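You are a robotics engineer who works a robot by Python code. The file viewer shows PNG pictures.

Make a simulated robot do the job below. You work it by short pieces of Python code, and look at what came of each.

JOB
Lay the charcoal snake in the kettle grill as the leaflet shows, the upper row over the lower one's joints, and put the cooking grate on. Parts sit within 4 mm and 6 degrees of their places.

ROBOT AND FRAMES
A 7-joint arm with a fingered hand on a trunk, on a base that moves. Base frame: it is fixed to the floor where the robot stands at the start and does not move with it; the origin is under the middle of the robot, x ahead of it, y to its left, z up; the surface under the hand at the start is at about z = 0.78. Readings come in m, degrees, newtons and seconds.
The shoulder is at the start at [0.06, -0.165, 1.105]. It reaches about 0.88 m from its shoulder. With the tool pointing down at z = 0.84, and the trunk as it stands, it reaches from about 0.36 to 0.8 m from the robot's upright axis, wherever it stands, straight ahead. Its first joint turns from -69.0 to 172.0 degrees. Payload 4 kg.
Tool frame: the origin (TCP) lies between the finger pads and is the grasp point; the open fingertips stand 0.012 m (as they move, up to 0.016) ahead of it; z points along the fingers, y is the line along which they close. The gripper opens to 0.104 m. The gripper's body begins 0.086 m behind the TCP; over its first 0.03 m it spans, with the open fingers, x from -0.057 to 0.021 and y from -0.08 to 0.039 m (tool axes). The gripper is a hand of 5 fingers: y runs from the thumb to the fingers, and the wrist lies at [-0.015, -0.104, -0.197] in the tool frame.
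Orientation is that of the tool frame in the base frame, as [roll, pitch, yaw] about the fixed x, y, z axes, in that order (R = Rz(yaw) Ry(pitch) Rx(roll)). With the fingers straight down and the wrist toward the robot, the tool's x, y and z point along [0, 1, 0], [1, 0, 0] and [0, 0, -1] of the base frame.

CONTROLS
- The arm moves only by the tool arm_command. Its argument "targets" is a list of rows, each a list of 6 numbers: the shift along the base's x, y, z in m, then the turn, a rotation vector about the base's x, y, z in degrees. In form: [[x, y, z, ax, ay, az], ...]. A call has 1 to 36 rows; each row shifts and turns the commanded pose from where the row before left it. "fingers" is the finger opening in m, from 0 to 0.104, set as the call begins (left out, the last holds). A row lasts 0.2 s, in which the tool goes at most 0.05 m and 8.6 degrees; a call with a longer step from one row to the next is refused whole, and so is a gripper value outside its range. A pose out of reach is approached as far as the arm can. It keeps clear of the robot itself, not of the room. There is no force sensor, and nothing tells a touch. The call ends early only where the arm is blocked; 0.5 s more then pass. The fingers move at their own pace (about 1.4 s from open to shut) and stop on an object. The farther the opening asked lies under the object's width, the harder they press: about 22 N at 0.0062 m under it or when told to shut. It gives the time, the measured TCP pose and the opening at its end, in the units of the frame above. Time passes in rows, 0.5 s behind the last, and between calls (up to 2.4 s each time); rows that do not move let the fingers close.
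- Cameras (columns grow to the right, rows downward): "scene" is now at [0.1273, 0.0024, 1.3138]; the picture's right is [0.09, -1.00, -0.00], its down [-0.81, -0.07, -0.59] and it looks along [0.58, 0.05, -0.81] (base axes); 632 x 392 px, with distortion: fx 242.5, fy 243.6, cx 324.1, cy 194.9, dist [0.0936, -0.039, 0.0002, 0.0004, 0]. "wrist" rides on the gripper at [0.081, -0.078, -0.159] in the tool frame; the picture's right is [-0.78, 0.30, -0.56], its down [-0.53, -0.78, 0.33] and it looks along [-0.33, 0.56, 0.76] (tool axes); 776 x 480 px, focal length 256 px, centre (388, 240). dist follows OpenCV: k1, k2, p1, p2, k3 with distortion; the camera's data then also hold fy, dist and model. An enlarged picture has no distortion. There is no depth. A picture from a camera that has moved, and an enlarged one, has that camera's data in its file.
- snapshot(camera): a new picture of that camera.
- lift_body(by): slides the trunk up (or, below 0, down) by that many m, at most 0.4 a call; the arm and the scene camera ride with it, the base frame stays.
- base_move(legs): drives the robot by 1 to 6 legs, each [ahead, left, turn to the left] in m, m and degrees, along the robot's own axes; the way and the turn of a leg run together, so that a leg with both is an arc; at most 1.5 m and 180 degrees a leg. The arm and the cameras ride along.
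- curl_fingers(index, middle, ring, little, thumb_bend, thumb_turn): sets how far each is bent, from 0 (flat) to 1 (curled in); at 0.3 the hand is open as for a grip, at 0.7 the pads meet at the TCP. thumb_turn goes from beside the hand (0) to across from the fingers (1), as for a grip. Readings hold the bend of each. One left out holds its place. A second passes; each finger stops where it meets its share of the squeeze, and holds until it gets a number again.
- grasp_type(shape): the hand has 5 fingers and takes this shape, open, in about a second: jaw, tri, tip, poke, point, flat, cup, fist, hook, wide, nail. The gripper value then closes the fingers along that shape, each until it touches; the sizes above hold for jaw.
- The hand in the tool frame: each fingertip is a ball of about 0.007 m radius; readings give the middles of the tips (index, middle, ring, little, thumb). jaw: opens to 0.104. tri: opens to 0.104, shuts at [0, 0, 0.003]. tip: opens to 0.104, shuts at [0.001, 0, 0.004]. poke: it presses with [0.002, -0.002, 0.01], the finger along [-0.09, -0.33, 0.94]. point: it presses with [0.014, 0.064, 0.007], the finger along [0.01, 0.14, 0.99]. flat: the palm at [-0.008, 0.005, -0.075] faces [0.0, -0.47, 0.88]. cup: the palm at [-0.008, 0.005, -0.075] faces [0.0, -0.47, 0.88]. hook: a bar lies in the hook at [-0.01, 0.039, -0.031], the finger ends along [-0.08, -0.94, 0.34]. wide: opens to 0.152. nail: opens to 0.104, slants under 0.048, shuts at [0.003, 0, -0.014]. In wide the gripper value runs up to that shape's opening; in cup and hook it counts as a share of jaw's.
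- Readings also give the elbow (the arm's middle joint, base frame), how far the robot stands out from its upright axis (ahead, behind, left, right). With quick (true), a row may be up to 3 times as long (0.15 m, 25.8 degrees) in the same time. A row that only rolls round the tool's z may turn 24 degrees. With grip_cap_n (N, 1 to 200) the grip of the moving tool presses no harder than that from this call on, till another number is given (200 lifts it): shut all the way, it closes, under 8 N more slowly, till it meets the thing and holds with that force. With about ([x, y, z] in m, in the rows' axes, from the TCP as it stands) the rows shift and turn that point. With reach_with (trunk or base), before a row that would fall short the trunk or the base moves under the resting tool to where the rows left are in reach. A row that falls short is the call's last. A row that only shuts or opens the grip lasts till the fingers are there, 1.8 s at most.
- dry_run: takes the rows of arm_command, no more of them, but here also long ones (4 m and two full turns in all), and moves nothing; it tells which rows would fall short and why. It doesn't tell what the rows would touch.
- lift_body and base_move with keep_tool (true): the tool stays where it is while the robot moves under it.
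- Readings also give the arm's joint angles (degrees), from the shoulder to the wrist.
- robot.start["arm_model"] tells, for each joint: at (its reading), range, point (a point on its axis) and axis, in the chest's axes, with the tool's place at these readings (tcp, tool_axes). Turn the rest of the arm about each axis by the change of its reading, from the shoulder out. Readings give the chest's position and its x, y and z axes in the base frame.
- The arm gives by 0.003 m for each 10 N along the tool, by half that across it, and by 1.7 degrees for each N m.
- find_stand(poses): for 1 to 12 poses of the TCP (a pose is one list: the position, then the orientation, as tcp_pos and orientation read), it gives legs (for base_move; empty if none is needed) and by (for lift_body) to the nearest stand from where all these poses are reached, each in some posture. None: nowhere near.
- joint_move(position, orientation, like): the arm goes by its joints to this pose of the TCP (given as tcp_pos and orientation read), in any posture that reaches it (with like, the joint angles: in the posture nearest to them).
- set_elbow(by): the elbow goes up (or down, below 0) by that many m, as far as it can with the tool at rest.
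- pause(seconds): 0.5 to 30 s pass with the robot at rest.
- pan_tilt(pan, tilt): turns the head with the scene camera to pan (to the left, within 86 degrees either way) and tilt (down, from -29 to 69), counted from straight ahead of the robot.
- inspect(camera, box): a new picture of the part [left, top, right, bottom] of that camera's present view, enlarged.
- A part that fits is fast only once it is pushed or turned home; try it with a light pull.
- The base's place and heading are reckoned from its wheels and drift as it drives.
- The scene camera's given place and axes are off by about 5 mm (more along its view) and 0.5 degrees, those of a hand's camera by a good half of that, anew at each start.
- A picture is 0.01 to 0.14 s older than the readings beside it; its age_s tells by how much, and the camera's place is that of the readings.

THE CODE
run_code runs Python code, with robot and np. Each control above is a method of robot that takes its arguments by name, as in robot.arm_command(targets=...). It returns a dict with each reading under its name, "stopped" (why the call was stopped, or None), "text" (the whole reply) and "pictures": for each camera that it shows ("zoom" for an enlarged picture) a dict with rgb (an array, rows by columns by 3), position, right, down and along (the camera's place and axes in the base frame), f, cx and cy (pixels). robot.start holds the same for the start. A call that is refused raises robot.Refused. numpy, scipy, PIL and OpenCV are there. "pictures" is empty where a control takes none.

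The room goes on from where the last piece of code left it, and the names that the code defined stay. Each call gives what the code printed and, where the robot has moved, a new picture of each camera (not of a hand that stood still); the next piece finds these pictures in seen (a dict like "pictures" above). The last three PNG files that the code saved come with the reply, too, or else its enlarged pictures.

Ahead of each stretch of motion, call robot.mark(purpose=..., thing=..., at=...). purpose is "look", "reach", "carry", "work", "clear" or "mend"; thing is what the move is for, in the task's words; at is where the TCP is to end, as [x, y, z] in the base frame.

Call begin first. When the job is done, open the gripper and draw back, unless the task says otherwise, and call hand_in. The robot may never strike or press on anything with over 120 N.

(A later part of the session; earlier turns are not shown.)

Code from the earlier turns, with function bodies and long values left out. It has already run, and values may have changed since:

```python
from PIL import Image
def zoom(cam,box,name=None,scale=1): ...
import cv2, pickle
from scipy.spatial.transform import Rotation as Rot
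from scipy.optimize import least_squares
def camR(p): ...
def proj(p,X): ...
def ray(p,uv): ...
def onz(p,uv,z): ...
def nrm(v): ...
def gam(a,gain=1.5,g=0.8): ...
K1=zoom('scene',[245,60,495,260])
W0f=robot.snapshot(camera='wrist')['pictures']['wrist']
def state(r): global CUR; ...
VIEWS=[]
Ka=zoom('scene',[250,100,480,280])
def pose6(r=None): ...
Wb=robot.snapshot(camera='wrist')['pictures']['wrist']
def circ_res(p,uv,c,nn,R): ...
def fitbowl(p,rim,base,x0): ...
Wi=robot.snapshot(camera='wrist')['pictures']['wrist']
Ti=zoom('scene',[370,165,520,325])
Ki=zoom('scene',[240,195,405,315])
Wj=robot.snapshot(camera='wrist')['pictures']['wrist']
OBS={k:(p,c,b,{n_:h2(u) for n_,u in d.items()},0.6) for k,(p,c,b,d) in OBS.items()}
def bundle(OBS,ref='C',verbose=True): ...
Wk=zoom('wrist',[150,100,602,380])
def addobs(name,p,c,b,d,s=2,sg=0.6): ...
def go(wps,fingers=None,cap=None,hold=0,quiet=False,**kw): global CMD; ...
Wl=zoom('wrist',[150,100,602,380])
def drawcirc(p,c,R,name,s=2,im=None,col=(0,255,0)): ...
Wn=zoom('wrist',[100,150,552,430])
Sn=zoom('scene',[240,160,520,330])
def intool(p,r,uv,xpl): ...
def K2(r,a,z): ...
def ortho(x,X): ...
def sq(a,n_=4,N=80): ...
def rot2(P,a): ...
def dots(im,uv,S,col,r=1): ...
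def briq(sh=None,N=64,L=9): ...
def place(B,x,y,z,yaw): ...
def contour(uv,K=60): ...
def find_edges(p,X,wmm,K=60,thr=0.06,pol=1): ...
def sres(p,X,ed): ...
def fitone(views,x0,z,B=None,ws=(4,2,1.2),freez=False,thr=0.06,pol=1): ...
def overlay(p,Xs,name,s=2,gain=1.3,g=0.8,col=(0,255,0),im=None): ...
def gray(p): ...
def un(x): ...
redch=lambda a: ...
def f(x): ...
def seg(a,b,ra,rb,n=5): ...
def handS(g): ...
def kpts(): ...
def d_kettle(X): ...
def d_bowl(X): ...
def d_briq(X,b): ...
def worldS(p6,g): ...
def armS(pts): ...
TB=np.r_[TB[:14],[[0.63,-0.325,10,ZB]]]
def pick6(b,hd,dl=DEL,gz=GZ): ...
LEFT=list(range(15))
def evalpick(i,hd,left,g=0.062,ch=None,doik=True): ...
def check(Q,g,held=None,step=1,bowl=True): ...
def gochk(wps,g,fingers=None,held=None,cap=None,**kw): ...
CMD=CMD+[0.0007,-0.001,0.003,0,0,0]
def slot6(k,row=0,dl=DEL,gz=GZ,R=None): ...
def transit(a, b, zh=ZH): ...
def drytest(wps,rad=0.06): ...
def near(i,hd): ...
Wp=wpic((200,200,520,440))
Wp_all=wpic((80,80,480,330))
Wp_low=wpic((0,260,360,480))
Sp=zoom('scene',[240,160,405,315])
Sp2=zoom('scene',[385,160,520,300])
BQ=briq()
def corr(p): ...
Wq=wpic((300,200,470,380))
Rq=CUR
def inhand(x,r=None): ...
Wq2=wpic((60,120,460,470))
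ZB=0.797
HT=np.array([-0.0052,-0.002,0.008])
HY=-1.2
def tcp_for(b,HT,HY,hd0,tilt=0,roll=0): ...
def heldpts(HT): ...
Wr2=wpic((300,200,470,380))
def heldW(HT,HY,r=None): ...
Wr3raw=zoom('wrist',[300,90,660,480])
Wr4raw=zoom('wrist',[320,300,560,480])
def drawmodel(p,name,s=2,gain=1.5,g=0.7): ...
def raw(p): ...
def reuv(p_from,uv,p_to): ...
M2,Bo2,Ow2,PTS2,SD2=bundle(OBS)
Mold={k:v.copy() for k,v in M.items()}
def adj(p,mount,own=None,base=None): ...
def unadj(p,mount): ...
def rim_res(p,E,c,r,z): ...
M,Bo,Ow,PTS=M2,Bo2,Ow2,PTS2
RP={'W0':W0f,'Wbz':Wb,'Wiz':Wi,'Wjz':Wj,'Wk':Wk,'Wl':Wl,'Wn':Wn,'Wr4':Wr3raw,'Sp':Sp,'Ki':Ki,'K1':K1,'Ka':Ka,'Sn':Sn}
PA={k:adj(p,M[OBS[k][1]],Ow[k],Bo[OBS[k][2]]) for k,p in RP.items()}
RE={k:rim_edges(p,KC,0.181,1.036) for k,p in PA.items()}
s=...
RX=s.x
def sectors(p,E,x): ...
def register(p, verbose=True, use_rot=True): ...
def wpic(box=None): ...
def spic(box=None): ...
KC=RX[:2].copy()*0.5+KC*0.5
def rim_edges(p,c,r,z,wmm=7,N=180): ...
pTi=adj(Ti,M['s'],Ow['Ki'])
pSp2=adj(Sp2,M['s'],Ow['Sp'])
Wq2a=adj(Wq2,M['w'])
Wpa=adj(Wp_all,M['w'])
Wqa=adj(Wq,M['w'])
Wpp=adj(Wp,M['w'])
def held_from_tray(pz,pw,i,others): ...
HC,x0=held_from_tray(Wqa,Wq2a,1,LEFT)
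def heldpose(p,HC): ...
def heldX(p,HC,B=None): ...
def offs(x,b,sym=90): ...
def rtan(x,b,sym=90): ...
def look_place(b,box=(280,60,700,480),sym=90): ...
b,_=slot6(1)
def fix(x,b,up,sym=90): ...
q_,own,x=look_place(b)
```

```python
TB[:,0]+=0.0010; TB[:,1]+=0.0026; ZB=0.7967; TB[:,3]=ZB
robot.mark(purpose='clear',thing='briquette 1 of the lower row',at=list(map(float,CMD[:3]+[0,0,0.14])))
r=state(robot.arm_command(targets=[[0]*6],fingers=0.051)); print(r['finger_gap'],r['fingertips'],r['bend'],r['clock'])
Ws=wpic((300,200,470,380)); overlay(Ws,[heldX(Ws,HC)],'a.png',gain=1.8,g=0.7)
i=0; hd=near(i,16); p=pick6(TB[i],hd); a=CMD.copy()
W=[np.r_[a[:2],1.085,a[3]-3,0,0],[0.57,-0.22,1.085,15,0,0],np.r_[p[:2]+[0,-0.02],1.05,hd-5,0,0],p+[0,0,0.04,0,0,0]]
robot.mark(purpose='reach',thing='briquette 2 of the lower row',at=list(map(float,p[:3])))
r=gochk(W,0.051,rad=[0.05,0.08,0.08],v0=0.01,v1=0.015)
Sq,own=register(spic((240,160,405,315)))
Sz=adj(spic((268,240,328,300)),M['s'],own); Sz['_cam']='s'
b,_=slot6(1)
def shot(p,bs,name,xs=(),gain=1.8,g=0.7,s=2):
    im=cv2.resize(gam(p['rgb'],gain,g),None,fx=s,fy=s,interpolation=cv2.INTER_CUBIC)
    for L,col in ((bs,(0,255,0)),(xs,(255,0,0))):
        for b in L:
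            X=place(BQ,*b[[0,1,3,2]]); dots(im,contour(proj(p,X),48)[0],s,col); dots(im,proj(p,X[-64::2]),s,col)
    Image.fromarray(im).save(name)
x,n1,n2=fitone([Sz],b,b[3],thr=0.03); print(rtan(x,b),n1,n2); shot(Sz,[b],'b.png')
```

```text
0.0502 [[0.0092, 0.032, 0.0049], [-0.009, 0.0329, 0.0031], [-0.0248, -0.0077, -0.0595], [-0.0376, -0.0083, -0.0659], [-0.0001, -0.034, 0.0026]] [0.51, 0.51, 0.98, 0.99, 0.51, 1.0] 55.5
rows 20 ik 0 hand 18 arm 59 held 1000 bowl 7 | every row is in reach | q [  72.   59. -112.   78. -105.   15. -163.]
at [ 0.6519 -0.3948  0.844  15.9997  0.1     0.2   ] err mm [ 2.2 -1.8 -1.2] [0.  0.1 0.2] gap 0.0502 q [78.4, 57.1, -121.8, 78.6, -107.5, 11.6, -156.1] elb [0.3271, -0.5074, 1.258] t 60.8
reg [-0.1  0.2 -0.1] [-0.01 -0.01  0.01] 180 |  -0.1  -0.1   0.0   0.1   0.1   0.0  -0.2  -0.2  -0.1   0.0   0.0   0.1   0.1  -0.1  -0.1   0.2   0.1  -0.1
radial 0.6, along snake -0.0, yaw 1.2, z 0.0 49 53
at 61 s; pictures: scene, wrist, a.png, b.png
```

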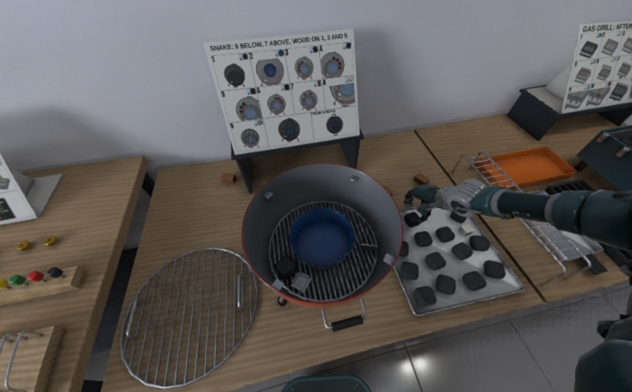

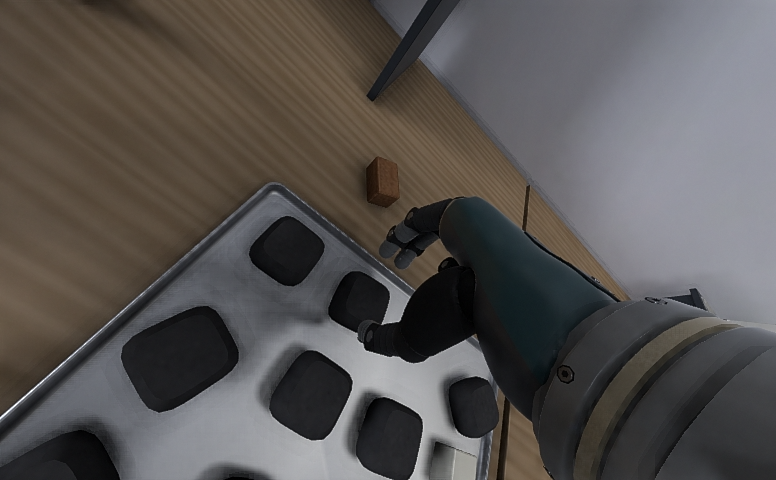

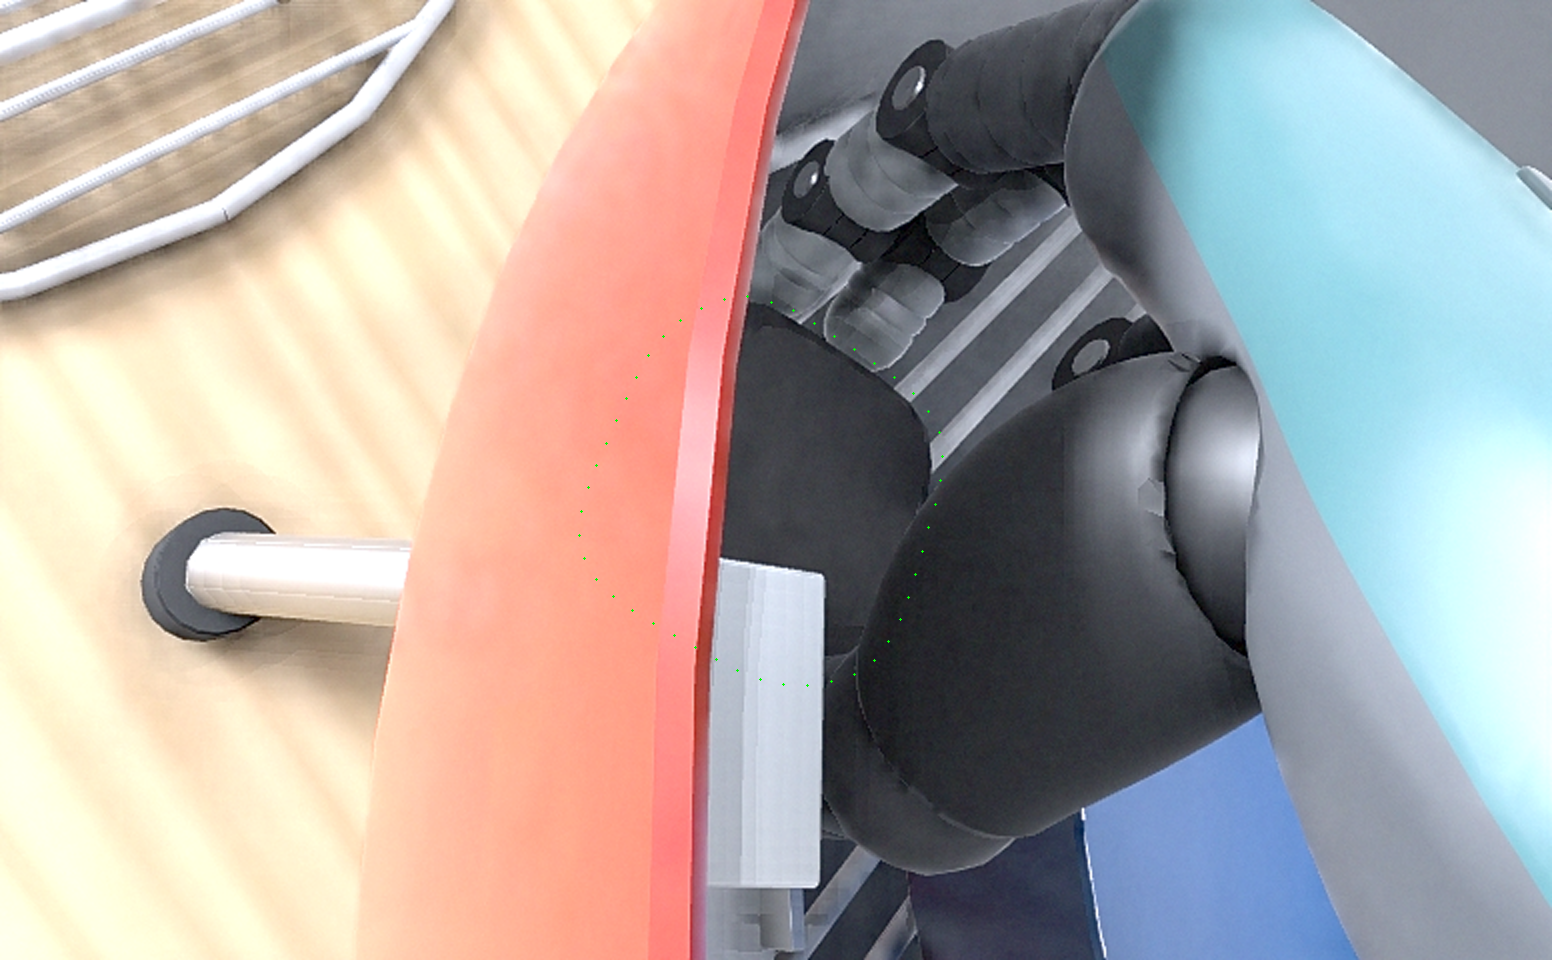

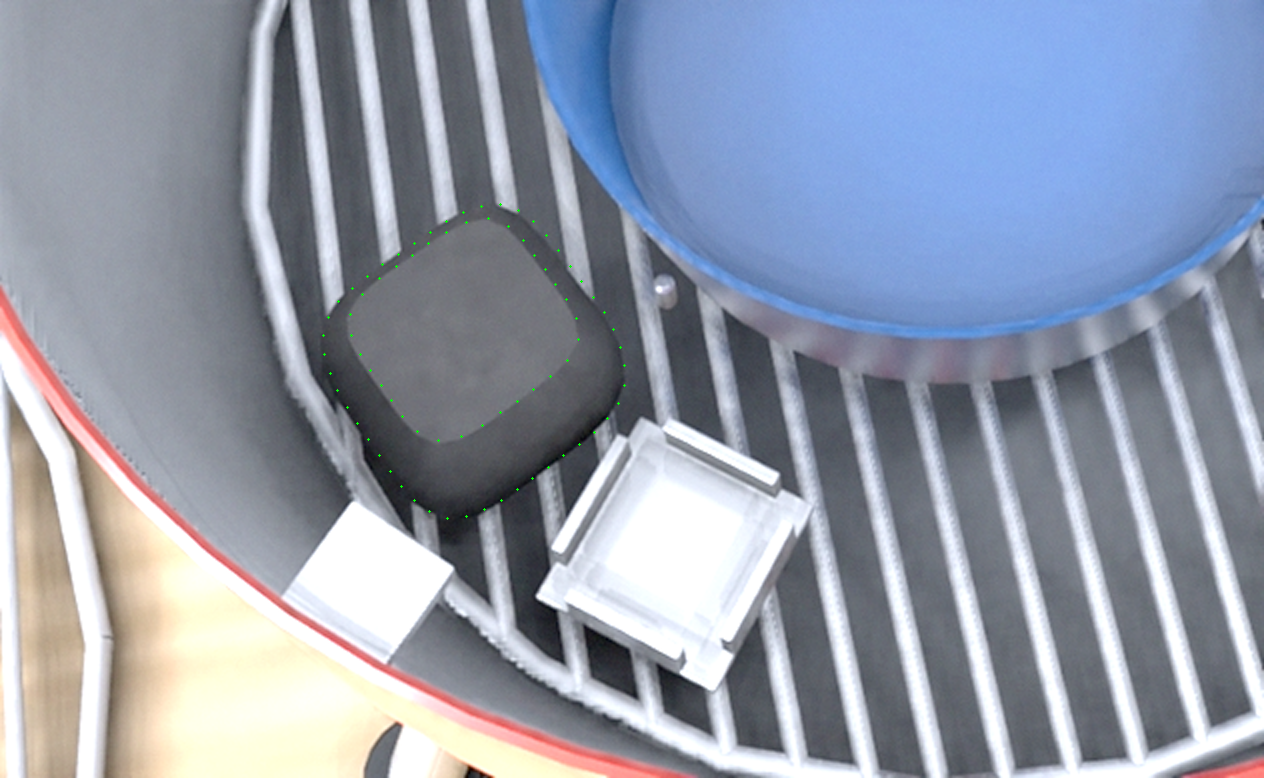

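```python
LAID={(1,0):x.copy()}
for dl in (0.004,0.0055,0.007,0.0085):
    o=[]
    for gz in (0.0085,0.010):
        for g in (0.045,0.049,0.051):
            b2,p=slot6(2,dl=dl,gz=gz); X,r_=worldS(p+[0,0,0.0015,0,0,0],g); o.append((d_briq(X,slot6(1)[0])-r_).min())
    print(dl,np.round(np.array(o)*1000,1),'bowl',np.round((d_bowl(X)-r_).min()*1000,1),'kettle',np.round((d_kettle(X)-r_).min()*1000,1))
DEL=0.007; GZ=0.009
def descend_grip(i,hd,roll=0,dl=None,g=0.061):
    global HC,HT,HY
    dl=DEL if dl is None else dl
    pw=wpic((60,120,480,480)); pz=wpic((290,220,450,370)); dz=[]
    for j in LEFT:
        uv=proj(pw,TB[j,[0,1,3]])[0]
        if j!=i and 60<uv[0]<716 and 60<uv[1]<420:
            x,n1,n2=fitone([pw],TB[j],ZB,freez=True)
            if n1>=46: dz.append(x[3]-ZB)
    dzm=np.clip(np.median(dz),-0.003,0.003) if dz else 0
    x,n1,n2=fitone([pz],TB[i],ZB+dzm,ws=(5,3,1.5)); print('hover: dz',np.round(np.array(dz)*1e3,1),'fit',n1,n2,np.round((x-TB[i])*[1e3,1e3,1,1e3],1))
    if n1<25 or np.abs(x[:2]-TB[i,:2]).max()>0.006: raise RuntimeError('bad hover fit')
    p=pick6(x,hd,dl,GZ); p[5]=roll
    go([corr(p)],fingers=g,v=0.018,v0=0.008,v1=0.008); print(' miss',np.round((pose6()-p)[:3]*1000,1))
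    r=state(robot.arm_command(targets=[[0]*6],fingers=0.03,grip_cap_n=8)); print('gap',r['finger_gap'],[r['fingertips'][k] for k in (0,1,4)])
    LEFT.remove(i); pz=wpic((300,200,470,380)); pw=wpic((60,120,480,480))
    HC,x0=held_from_tray(pz,pw,i,LEFT); HT,HY=inhand(x0); print('in hand',np.round(HT*1000,1),round(HY,1))
    overlay(pz,[heldX(pz,HC)],'a.png',gain=1.6,g=0.7)
descend_grip(0,hd)
```

```text
0.004 [ 1.3  0.  -0.6  2.   0.7 -0.1] bowl 8.5 kettle 20.0
0.0055 [1.9 0.7 0.1 2.7 1.3 0.6] bowl 9.5 kettle 18.6
0.007 [2.6 1.4 0.8 3.4 2.1 1.4] bowl 10.6 kettle 17.3
0.0085 [3.3 2.1 1.5 4.  2.8 2.2] bowl 11.7 kettle 16.0
hover: dz [-0.8 -0.9 -0.6 -0.6] fit 55 58 [ 0.1  1.2 -0.9 -0.7]
at [ 0.6479 -0.3883  0.8045 15.9997  0.1     0.2   ] err mm [ 0.7  0.2 -1.7] [0.  0.1 0.2] gap 0.0594 q [71.3, 54.3, -118.5, 74.0, -112.7, 8.9, -152.3] elb [0.329, -0.4976, 1.2304] t 61.7
 miss [-1.5  2.  -0.5]
gap 0.0423 [[0.0094, 0.0275, 0.0033], [-0.0091, 0.0275, 0.0044], [-0.0003, -0.03, 0.0027]]
dz [-0.6 -0.8 -0.5] fit 31 35 moved [-0.6  0.4 -2.2 -0.6]
in hand [-10.4  -1.3   8.2] -2.2
at 63 s; pictures: scene, wrist, a.png
```

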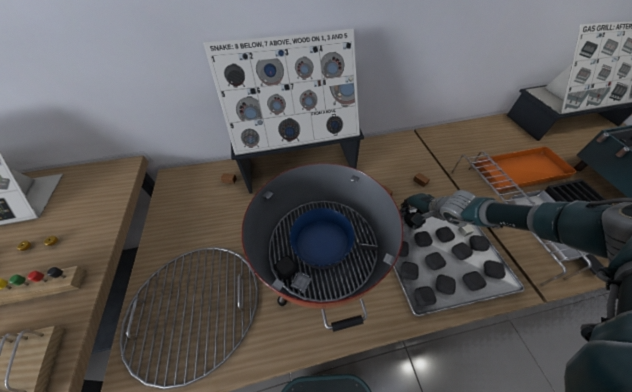

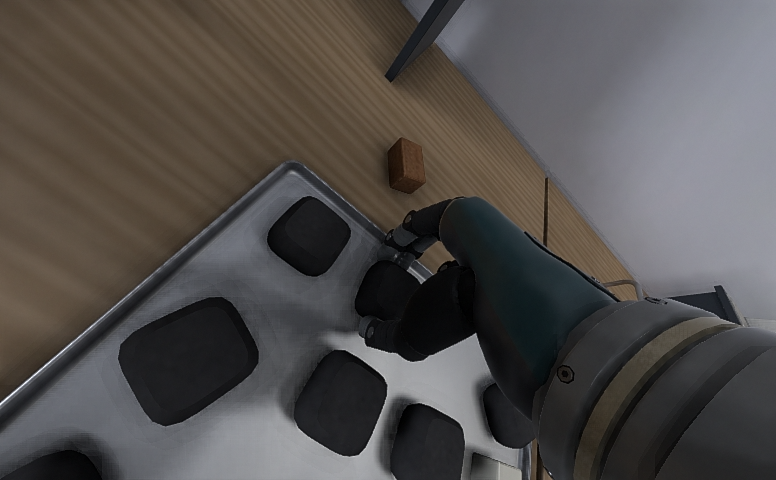

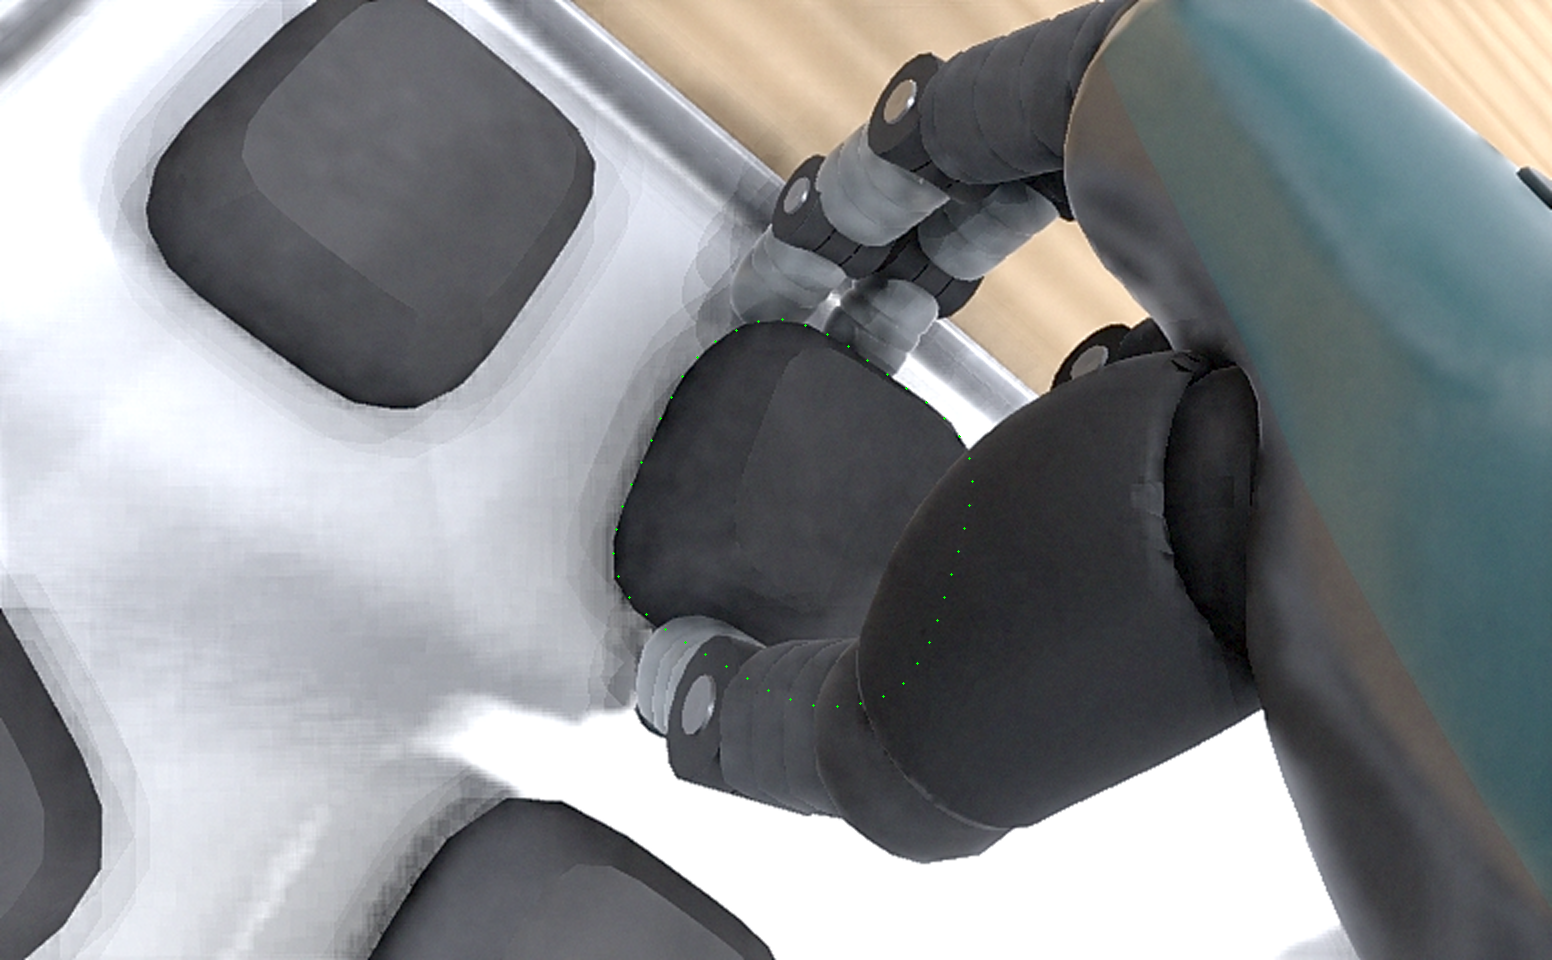

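```python
def carry(k,row,W,rad,up=0.02,roll=0):
    global b
    b,_=slot6(k,row); p=tcp_for(b,HT,HY,b[2]-90,roll=roll)-np.r_[0.001,0.0007,-0.0005,0,0,0]
    robot.mark(purpose='carry',thing='briquette %d of the %s row'%(k,['lower','upper'][row]),at=list(map(float,p[:3])))
    W=W(CMD.copy(),p)+[p+[0,0,up,0,0,0]]
    gochk(W,0.045,held=heldpts(HT),rad=rad,v0=0.015,v1=0.012); print(CUR['finger_gap'],CUR['chest position'])
    q_,own,x=look_place(b); pz=adj(wpic((300,200,470,380)),M['w'],own)
    im=overlay(pz,[heldX(q_,HC)],None,gain=1.8,g=0.7); dots(im,proj(pz,heldX(q_,HC)[-64::2]),2,(0,255,0))
    overlay(pz,[place(BQ,*v[[0,1,3,2]]) for kk,v in LAID.items() if np.linalg.norm(v[:2]-b[:2])<0.07],'a.png',im=im,col=(255,255,0))
    return x
x=carry(2,0,lambda a,p:[np.r_[a[:2]+[0,-0.02],1.08,a[3]-5,0,0],[0.58,-0.2,1.09,5,0,0],np.r_[p[:2]+0.1*(KC-p[:2]),1.09,p[3],0,0],np.r_[p[:2],0.99,p[3:]]],[0.09,0.08,0.05,0.03],up=0.025)
```

```text
rows 21 ik 0 hand 22 arm 80 held 25 bowl 31 | every row is in reach | q [  85.   11. -113.  114. -142.   79.  -71.]
at [ 0.5079  0.0443  0.9595  6.8    -0.      0.    ] err mm [-0.4  0.9 -1.7] [-0. -0.  0.] gap 0.0427 q [87.5, 9.8, -114.8, 114.0, -140.4, 78.7, -68.9] elb [0.4707, -0.2671, 1.2825] t 68.3
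0.0427 [0.0787, -0.0644, 1.305]
reg [-0.3 -1.   0. ] [-0.05  0.   -0.02] 81 |   0.0   0.1   0.0  -0.0   0.0   0.1   0.0     .     .     .     .     .     .     .     .     .  -0.1  -0.1
held - place: radial 0.9, along snake 0.8, yaw -0.1, z 24.2
at 68 s; pictures: scene, wrist, a.png
```

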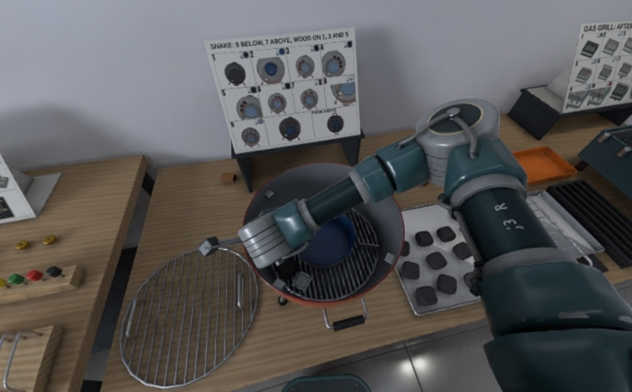

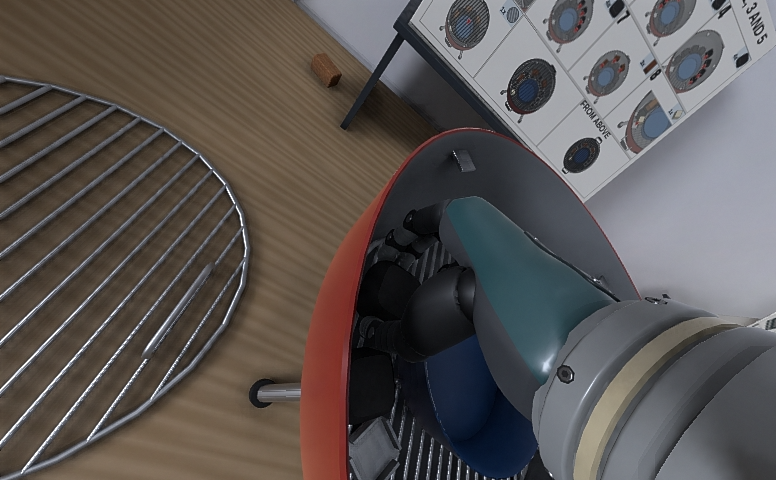

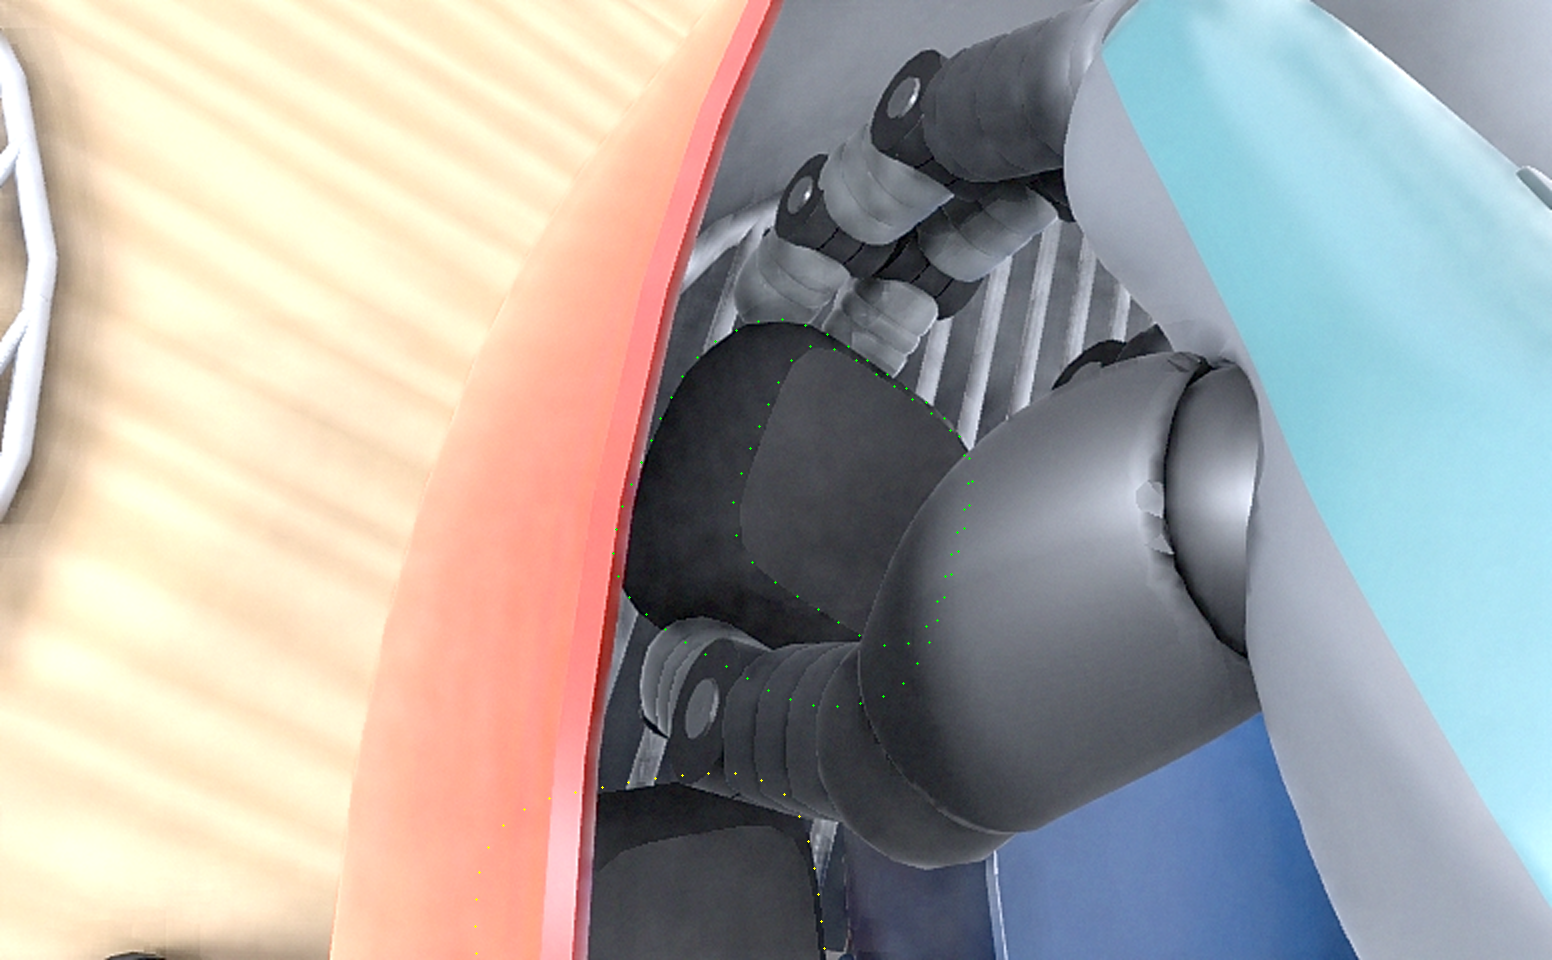

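```python
def setdown(x,up=0.001,tol=0.0013,sym=90):
    go([fix(x,b,up,sym)],v=0.01,v0=0.008,v1=0.005); q_,own,x=look_place(b,sym=sym)
    d=offs(x,b,sym)
    if np.hypot(d[0],d[1])>tol or d[3]>up+0.002:
        go([fix(x,b,up,sym)],v=0.004,v0=0.004,v1=0.004); q_,own,x=look_place(b,sym=sym)
    return x
def release(name,g=0.049):
    robot.mark(purpose='clear',thing=name,at=list(map(float,CMD[:3]+[0,0,0.14])))
    r=state(robot.arm_command(targets=[[0]*6],fingers=g)); print('released',r['finger_gap'],[r['fingertips'][k] for k in (0,1,4)])
def verify(keys,name='b.png'):
    Sq,own=register(spic((240,160,405,315)),verbose=False); bs=[slot6(*k)[0] for k in keys]; uv=proj(S_full(),np.array([v[[0,1,3]] for v in bs]))
    lo=uv.min(0)-16; hi=uv.max(0)+16; Sz=adj(spic([float(v) for v in (*lo,*hi)]),M['s'],own)
    for k,v in zip(keys,bs):
        x,n1,n2=fitone([Sz],v,v[3],thr=0.03); print(k,rtan(x,v),n1,n2); LAID[k]=x
    shot(Sz,bs,name)
def S_full(): return spic()
def reach(i,hd,name,W,rad,roll=0,g=0.049):
    hd=near(i,hd); p=pick6(TB[i],hd,DEL,GZ); p[5]=roll; p[:3]-=[0.001,0.0007,-0.0008]
    robot.mark(purpose='reach',thing=name,at=list(map(float,p[:3])))
    gochk(W(CMD.copy(),p)+[p+[0,0,0.04,0,0,0]],g,rad=rad,v0=0.01,v1=0.015); return hd
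def corr(p):
    e=pose6()-CMD; m=np.array([0.001,0.0007,-0.001]); d=np.array(p,float); d[:3]-=m+0.4*(e[:3]-m); return d
DEL=0.0062
x=setdown(x); release('briquette 2 of the lower row')
print([ (hd_,np.round(np.array(evalpick(2,near(2,hd_),LEFT))*1000)) for hd_ in (-43,)])
hd=reach(2,-43,'briquette 3 of the lower row',lambda a,p:[np.r_[a[:2],0.99,a[3:]],np.r_[a[:2]+0.1*(KC-a[:2]),1.085,a[3]-3,0,0],[0.59,-0.28,1.085,-20,0,0],np.r_[p[:2],1.0,p[3],0,0]],[0.03,0.05,0.08,0.1])
verify([(1,0),(2,0)])
```

```text
at [ 0.5079  0.0437  0.9351  6.7    -0.      0.    ] err mm [ 0.4  1.2 -2.9] [-0.3 -0.   0. ] gap 0.0427 q [85.1, 9.2, -116.8, 112.2, -143.3, 77.6, -67.9] elb [0.4684, -0.2669, 1.2654] t 69.3
reg [-0.3 -0.7 -0.3] [-0.05  0.02 -0.02] 85 |   0.1   0.1   0.1  -0.1   0.0  -0.0     .     .     .     .     .     .     .     .     .     .  -0.1  -0.1
held - place: radial 0.5, along snake 0.4, yaw -0.2, z 0.4
released 0.0475 [[0.0097, 0.0317, 0.0039], [-0.0081, 0.031, 0.004], [-0.0012, -0.0321, 0.0035]]
[(-43, array([ 17., 160.]))]
rows 23 ik 0 hand 14 arm 58 held 1000 bowl 12 | every row is in reach | q [  69.   58. -107.   64. -132.   38.  -96.]
at [  0.6629  -0.5534   0.846  -43.2002   0.1      0.1   ] err mm [-0.2  3.  -0.5] [-0.1  0.1  0.1] gap 0.0483 q [75.9, 56.8, -118.0, 66.6, -132.2, 36.9, -89.9] elb [0.327, -0.5031, 1.2459] t 76.1
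(1, 0) radial 0.6, along snake -0.1, yaw 1.1, z 0.0 44 50
(2, 0) radial 0.6, along snake 0.2, yaw 0.2, z 0.0 54 55
at 76 s; pictures: scene, wrist, b.png
```

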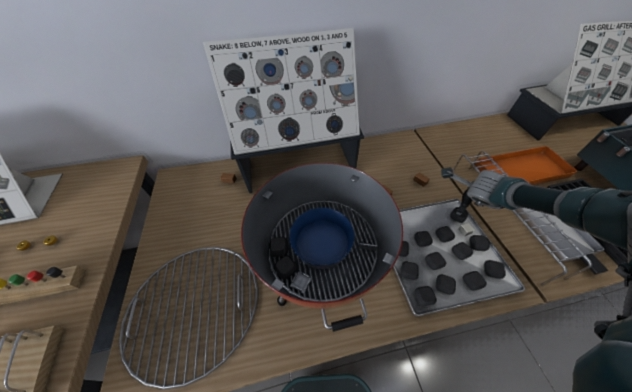

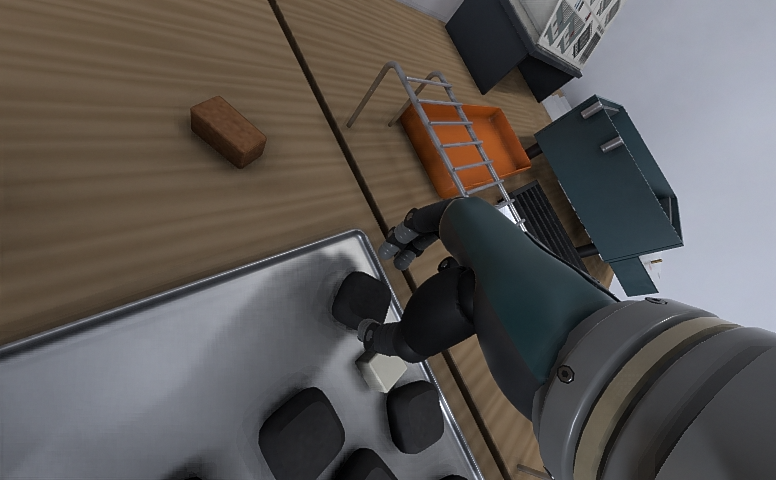

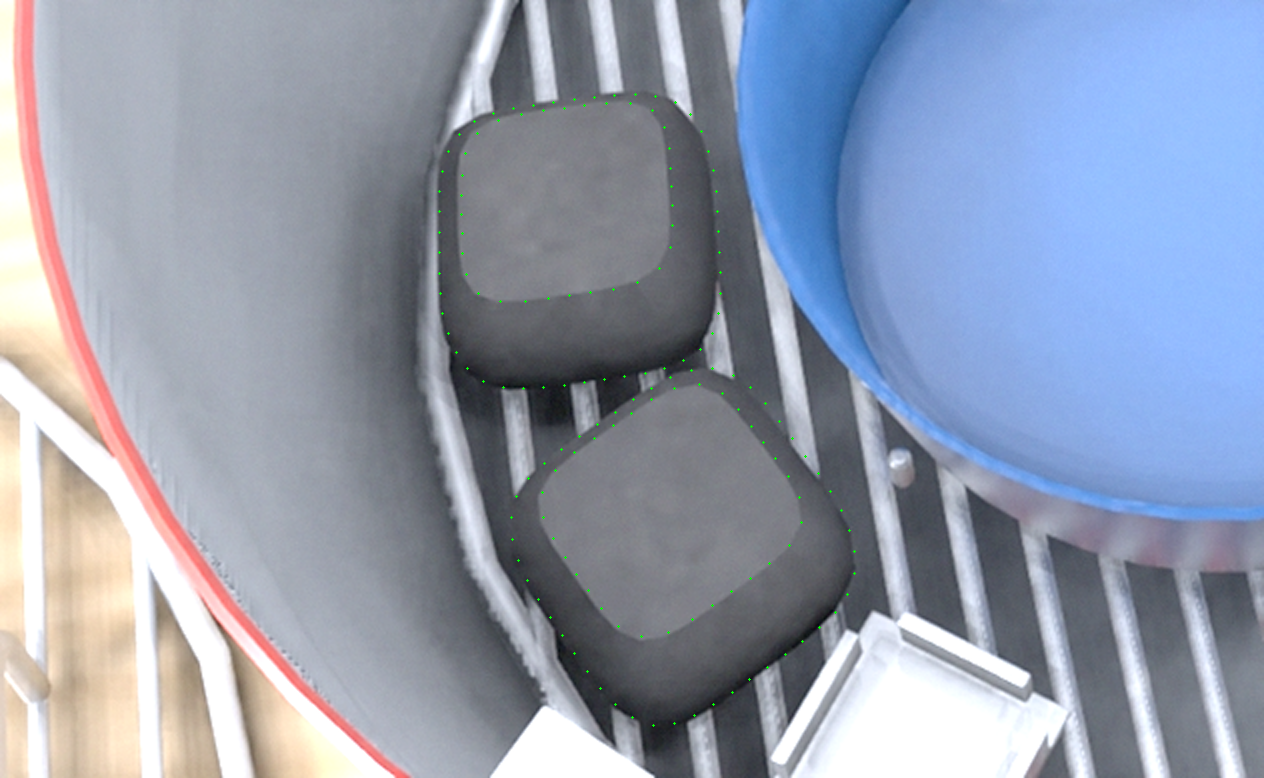

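```python
Wx_wood=wpic((170,80,290,180)); Wx_cube=wpic((345,330,420,405))
def into(p,zh=1.09): return [np.r_[p[:2]+0.1*(KC-p[:2]),zh,p[3:]],np.r_[p[:2],0.99+max(0,p[2]-0.94),p[3:]]]
def outof(a,zh=1.085): return [np.r_[a[:2],0.99+max(0,a[2]-0.94),a[3:]],np.r_[a[:2]+0.1*(KC-a[:2]),zh,a[3:]]]
descend_grip(2,hd)
Image.open('a.png').resize((776,480)).save('c.png')
x=carry(3,0,lambda a,p:[np.r_[a[:2],1.07,a[3],0,0],[0.6,-0.25,1.09,-32,0,0]]+into(p),[0.14,0.08,0.05,0.03],up=0.025)
```

```text
hover: dz [-0.7 -1.2] fit 47 54 [-1.3  0.   0.9 -1. ]
at [  0.6618  -0.5584   0.805  -43.2     -0.       0.1   ] err mm [-0.5 -1.1 -0.5] [-0.1 -0.   0.1] gap 0.0591 q [71.2, 52.3, -120.0, 59.1, -132.4, 31.5, -86.6] elb [0.3394, -0.4897, 1.2246] t 77.3
 miss [-1.  -2.7  0.3]
gap 0.0419 [[0.0094, 0.0278, 0.0039], [-0.0088, 0.0283, 0.0041], [0.0002, -0.0303, 0.0024]]
dz [-1.2] fit 32 41 moved [ 1.3 -0.9 -0.8 -1.2]
in hand [-2.9  1.4  9.8] -0.7
rows 23 ik 0 hand 15 arm 82 held 23 bowl 23 | every row is in reach | q [  89.    4. -114.   99. -126.   88.  -52.]
at [  0.5664   0.027    0.9634 -24.6998   0.1     -0.1   ] err mm [-0.9  1.7  0.6] [-0.1  0.1 -0.1] gap 0.0428 q [87.7, 4.2, -112.8, 99.2, -127.5, 89.2, -52.6] elb [0.4781, -0.2359, 1.2833] t 83.9
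0.0428 [0.0791, -0.0642, 1.3042]
reg [-0.2 -0.3  0.5] [-0.04  0.03 -0.  ] 87 |   0.1  -0.0  -0.1   0.1  -0.0     .     .     .     .     .     .     .     .     .  -0.2   0.0   0.0   0.1
held - place: radial -0.8, along snake -3.5, yaw -0.2, z 26.4
at 84 s; pictures: scene, wrist, c.png, a.png
```

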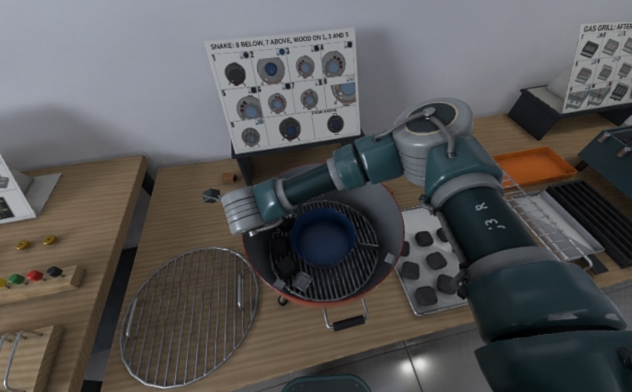

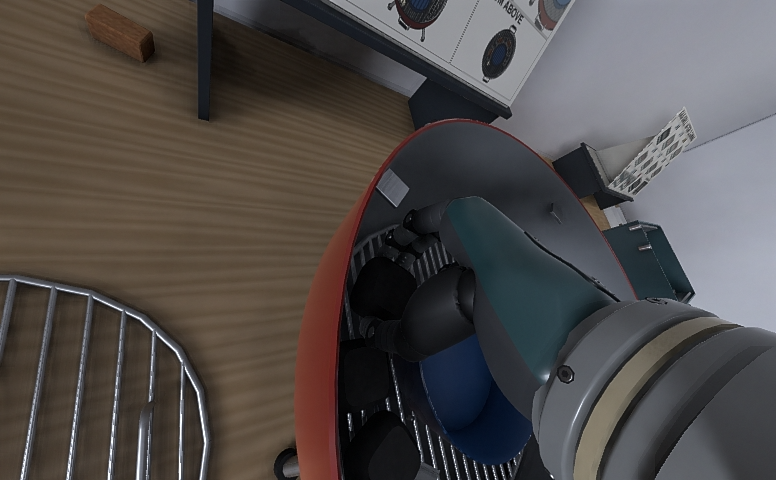

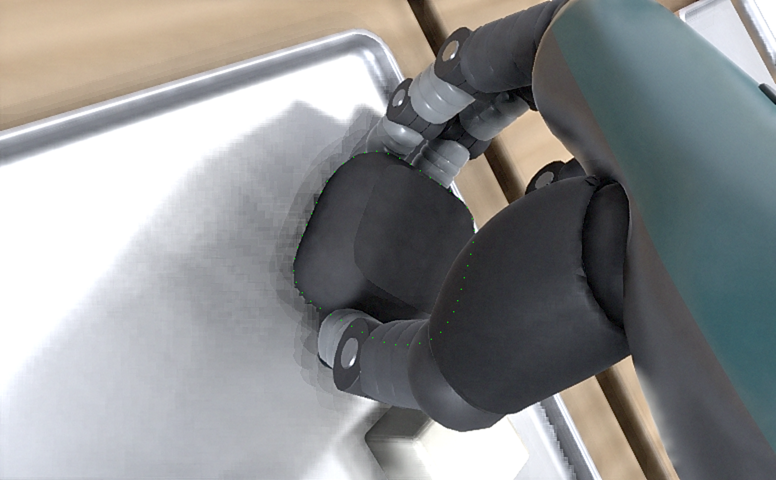

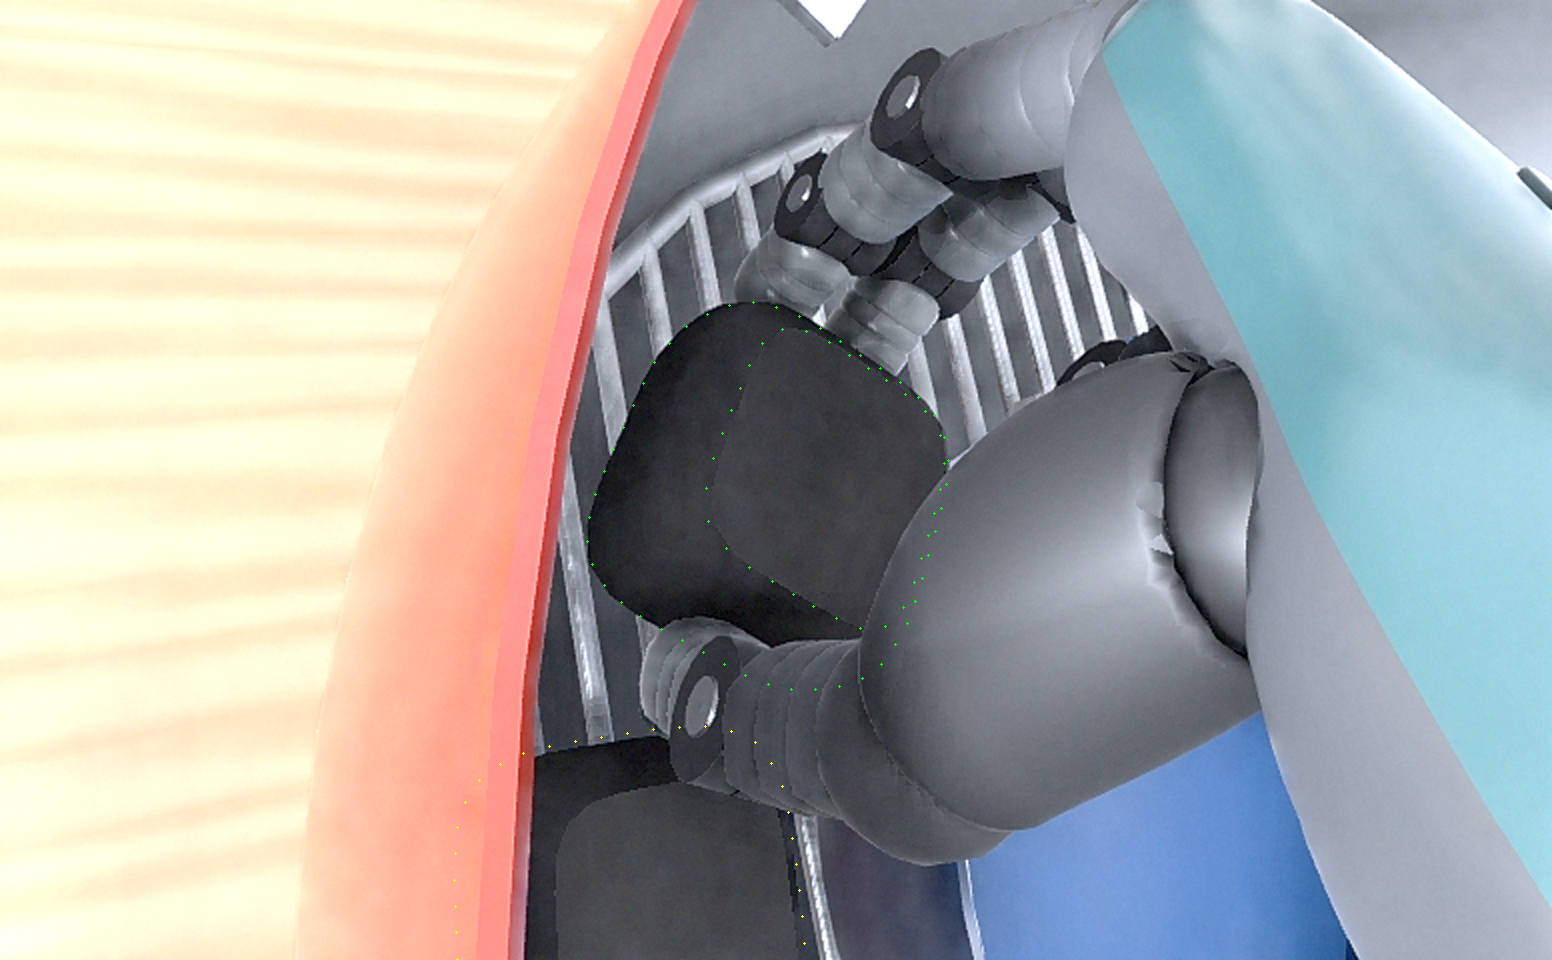

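```python
CT=[(Rt.T@(np.array(p['position'])-t),Rot.from_matrix(Rt.T@camR(p).T)) for _,p,t,Rt in VIEWS]
print(np.round(np.array([c[0] for c in CT])*1000,1))
CTp=np.mean([c[0] for c in CT],0); CTR=Rot.concatenate([c[1] for c in CT]).mean().as_matrix()
def HT_from(HC):
    cam=adj(dict(position=CTp,right=CTR[:,0],down=CTR[:,1],along=CTR[:,2]),M['w']); _,Rb,t=heldpose(cam,HC)
    v=Rb[:,0]; return t,(-np.degrees(np.arctan2(v[1],v[0]))+45)%90-45
print(HT_from(HC),HT,HY)
def setdown(x,up=0.0005,tol=0.0013,sym=90,bias=0.0003):
    global b
    tdir=np.r_[rot2(np.array([0,-1.]),b[2]),0,0,0,0]
    t=fix(x,b,up,sym)+bias*tdir; m=t+0.0012*tdir; m[2]=t[2]+0.55*(CMD[2]-t[2])
    go([m,t],rad=0.004,v=0.01,v0=0.008,v1=0.005); q_,own,x=look_place(b,sym=sym)
    d=offs(x,b,sym)
    if np.hypot(d[0],d[1])>tol or d[3]>up+0.002:
        go([fix(x,b,up,sym)+bias*tdir],v=0.004,v0=0.004,v1=0.004); q_,own,x=look_place(b,sym=sym)
    return x
x=setdown(x,bias=0.0005); release('briquette 3 of the lower row')
for i,h_ in ((5,-99),(11,-76),(4,-76),(10,-108),(8,-73),(6,-67)): print(i,h_,np.round(np.array(evalpick(i,near(i,h_),LEFT))*1000))
```

```text
[[  81.1  -76.8 -159.1]
 [  80.3  -77.3 -158.2]
 [  81.3  -78.3 -158.7]
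 [  81.8  -77.9 -159.6]
 [  80.4  -77.5 -160.4]
 [  80.8  -77.2 -160.5]
 [  80.1  -76.5 -160. ]
 [  81.   -78.7 -160.2]]
(array([-0.0044,  0.0009,  0.0087]), np.float64(-0.8459823757411158)) [-0.0029  0.0014  0.0098] -0.7237456426747144
at [  0.571    0.026    0.9372 -24.6998   0.1     -0.1   ] err mm [-0.2  1.6  0.2] [-0.3  0.1 -0.1] gap 0.0428 q [85.5, 3.8, -114.8, 96.6, -129.7, 87.0, -52.5] elb [0.4725, -0.2384, 1.269] t 84.9
reg [0.5 0.2 1.1] [-0.05 -0.    0.01] 85 |   0.0  -0.1  -0.1   0.1  -0.0     .     .     .     .     .     .     .     .     .  -0.1  -0.1   0.0   0.1
held - place: radial -0.9, along snake 3.0, yaw -0.2, z 1.2
at [  0.5702   0.0262   0.9364 -24.3      0.      -0.1   ] err mm [ 0.8 -0.1  0.1] [-0.1  0.  -0.1] gap 0.0428 q [85.4, 3.8, -114.9, 96.9, -129.9, 86.9, -52.4] elb [0.4725, -0.2384, 1.269] t 86.0
reg [-0.5  0.1  0. ] [-0.05  0.03 -0.01] 86 |   0.1  -0.0  -0.0   0.1  -0.2     .     .     .     .     .     .     .     .     .  -0.1  -0.1   0.0   0.1
held - place: radial -1.0, along snake 0.8, yaw 0.2, z 0.5
released 0.0484 [[0.009, 0.0313, 0.0037], [-0.0088, 0.0309, 0.004], [0.0006, -0.0335, 0.0032]]
5 -99 [  9. 145.]
11 -76 [  4. 101.]
4 -76 [ 5. 58.]
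10 -108 [ 20. 150.]
8 -73 [13.  2.]
6 -67 [-6. 93.]
at 87 s; pictures: scene, wrist, 209_zoom.png, 211_zoom.png
```

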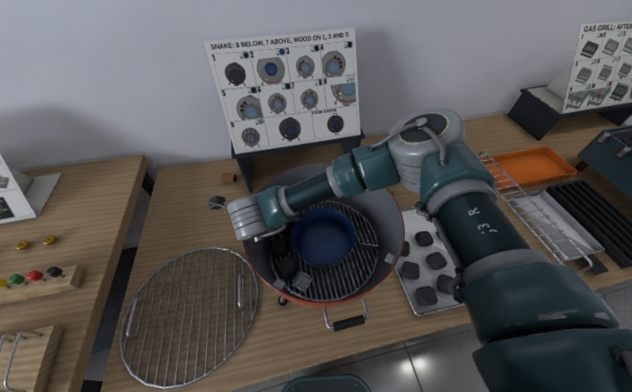

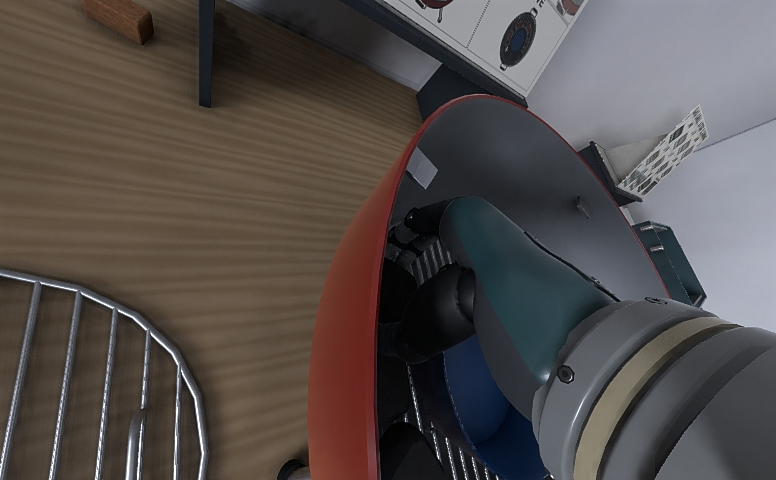

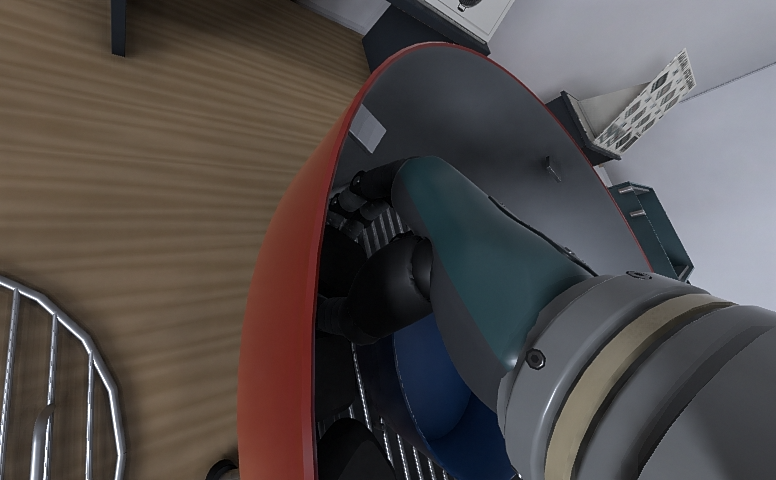

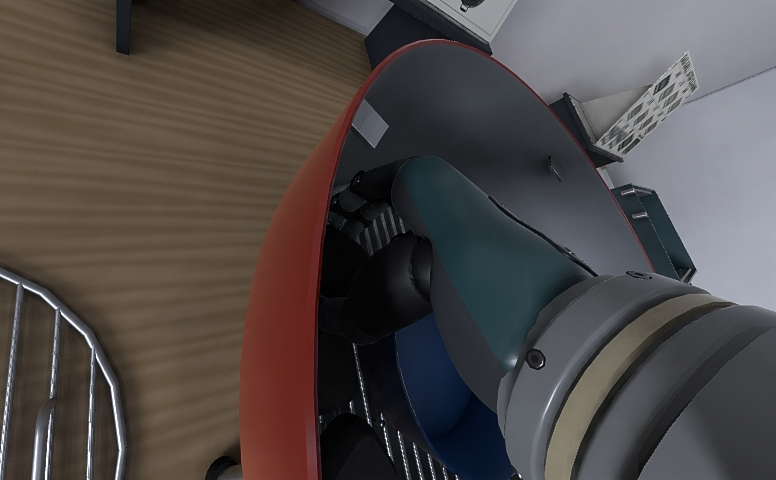

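```python
hd=reach(5,-99,'briquette 4 of the lower row',lambda a,p:outof(a)+[[0.57,-0.28,1.085,-60,0,0],np.r_[p[:2],1.0,p[3],0,0]],[0.03,0.05,0.08,0.1])
verify([(2,0),(3,0)])
```

```text
rows 22 ik 0 hand 12 arm 58 held 1000 bowl 7 | every row is in reach | q [  74.   59. -115.   72. -122.   71.  -49.]
at [  0.5578  -0.5791   0.8466 -99.8     -0.       0.    ] err mm [0.  0.6 0.1] [-0.1 -0.   0. ] gap 0.0488 q [78.3, 58.5, -121.0, 73.9, -119.8, 70.2, -46.8] elb [0.3122, -0.5116, 1.2562] t 92.6
(2, 0) radial 0.8, along snake -1.7, yaw 1.2, z 0.0 49 51
(3, 0) radial -0.0, along snake 0.8, yaw 1.7, z 0.0 40 43
at 93 s; pictures: scene, wrist, b.png
```

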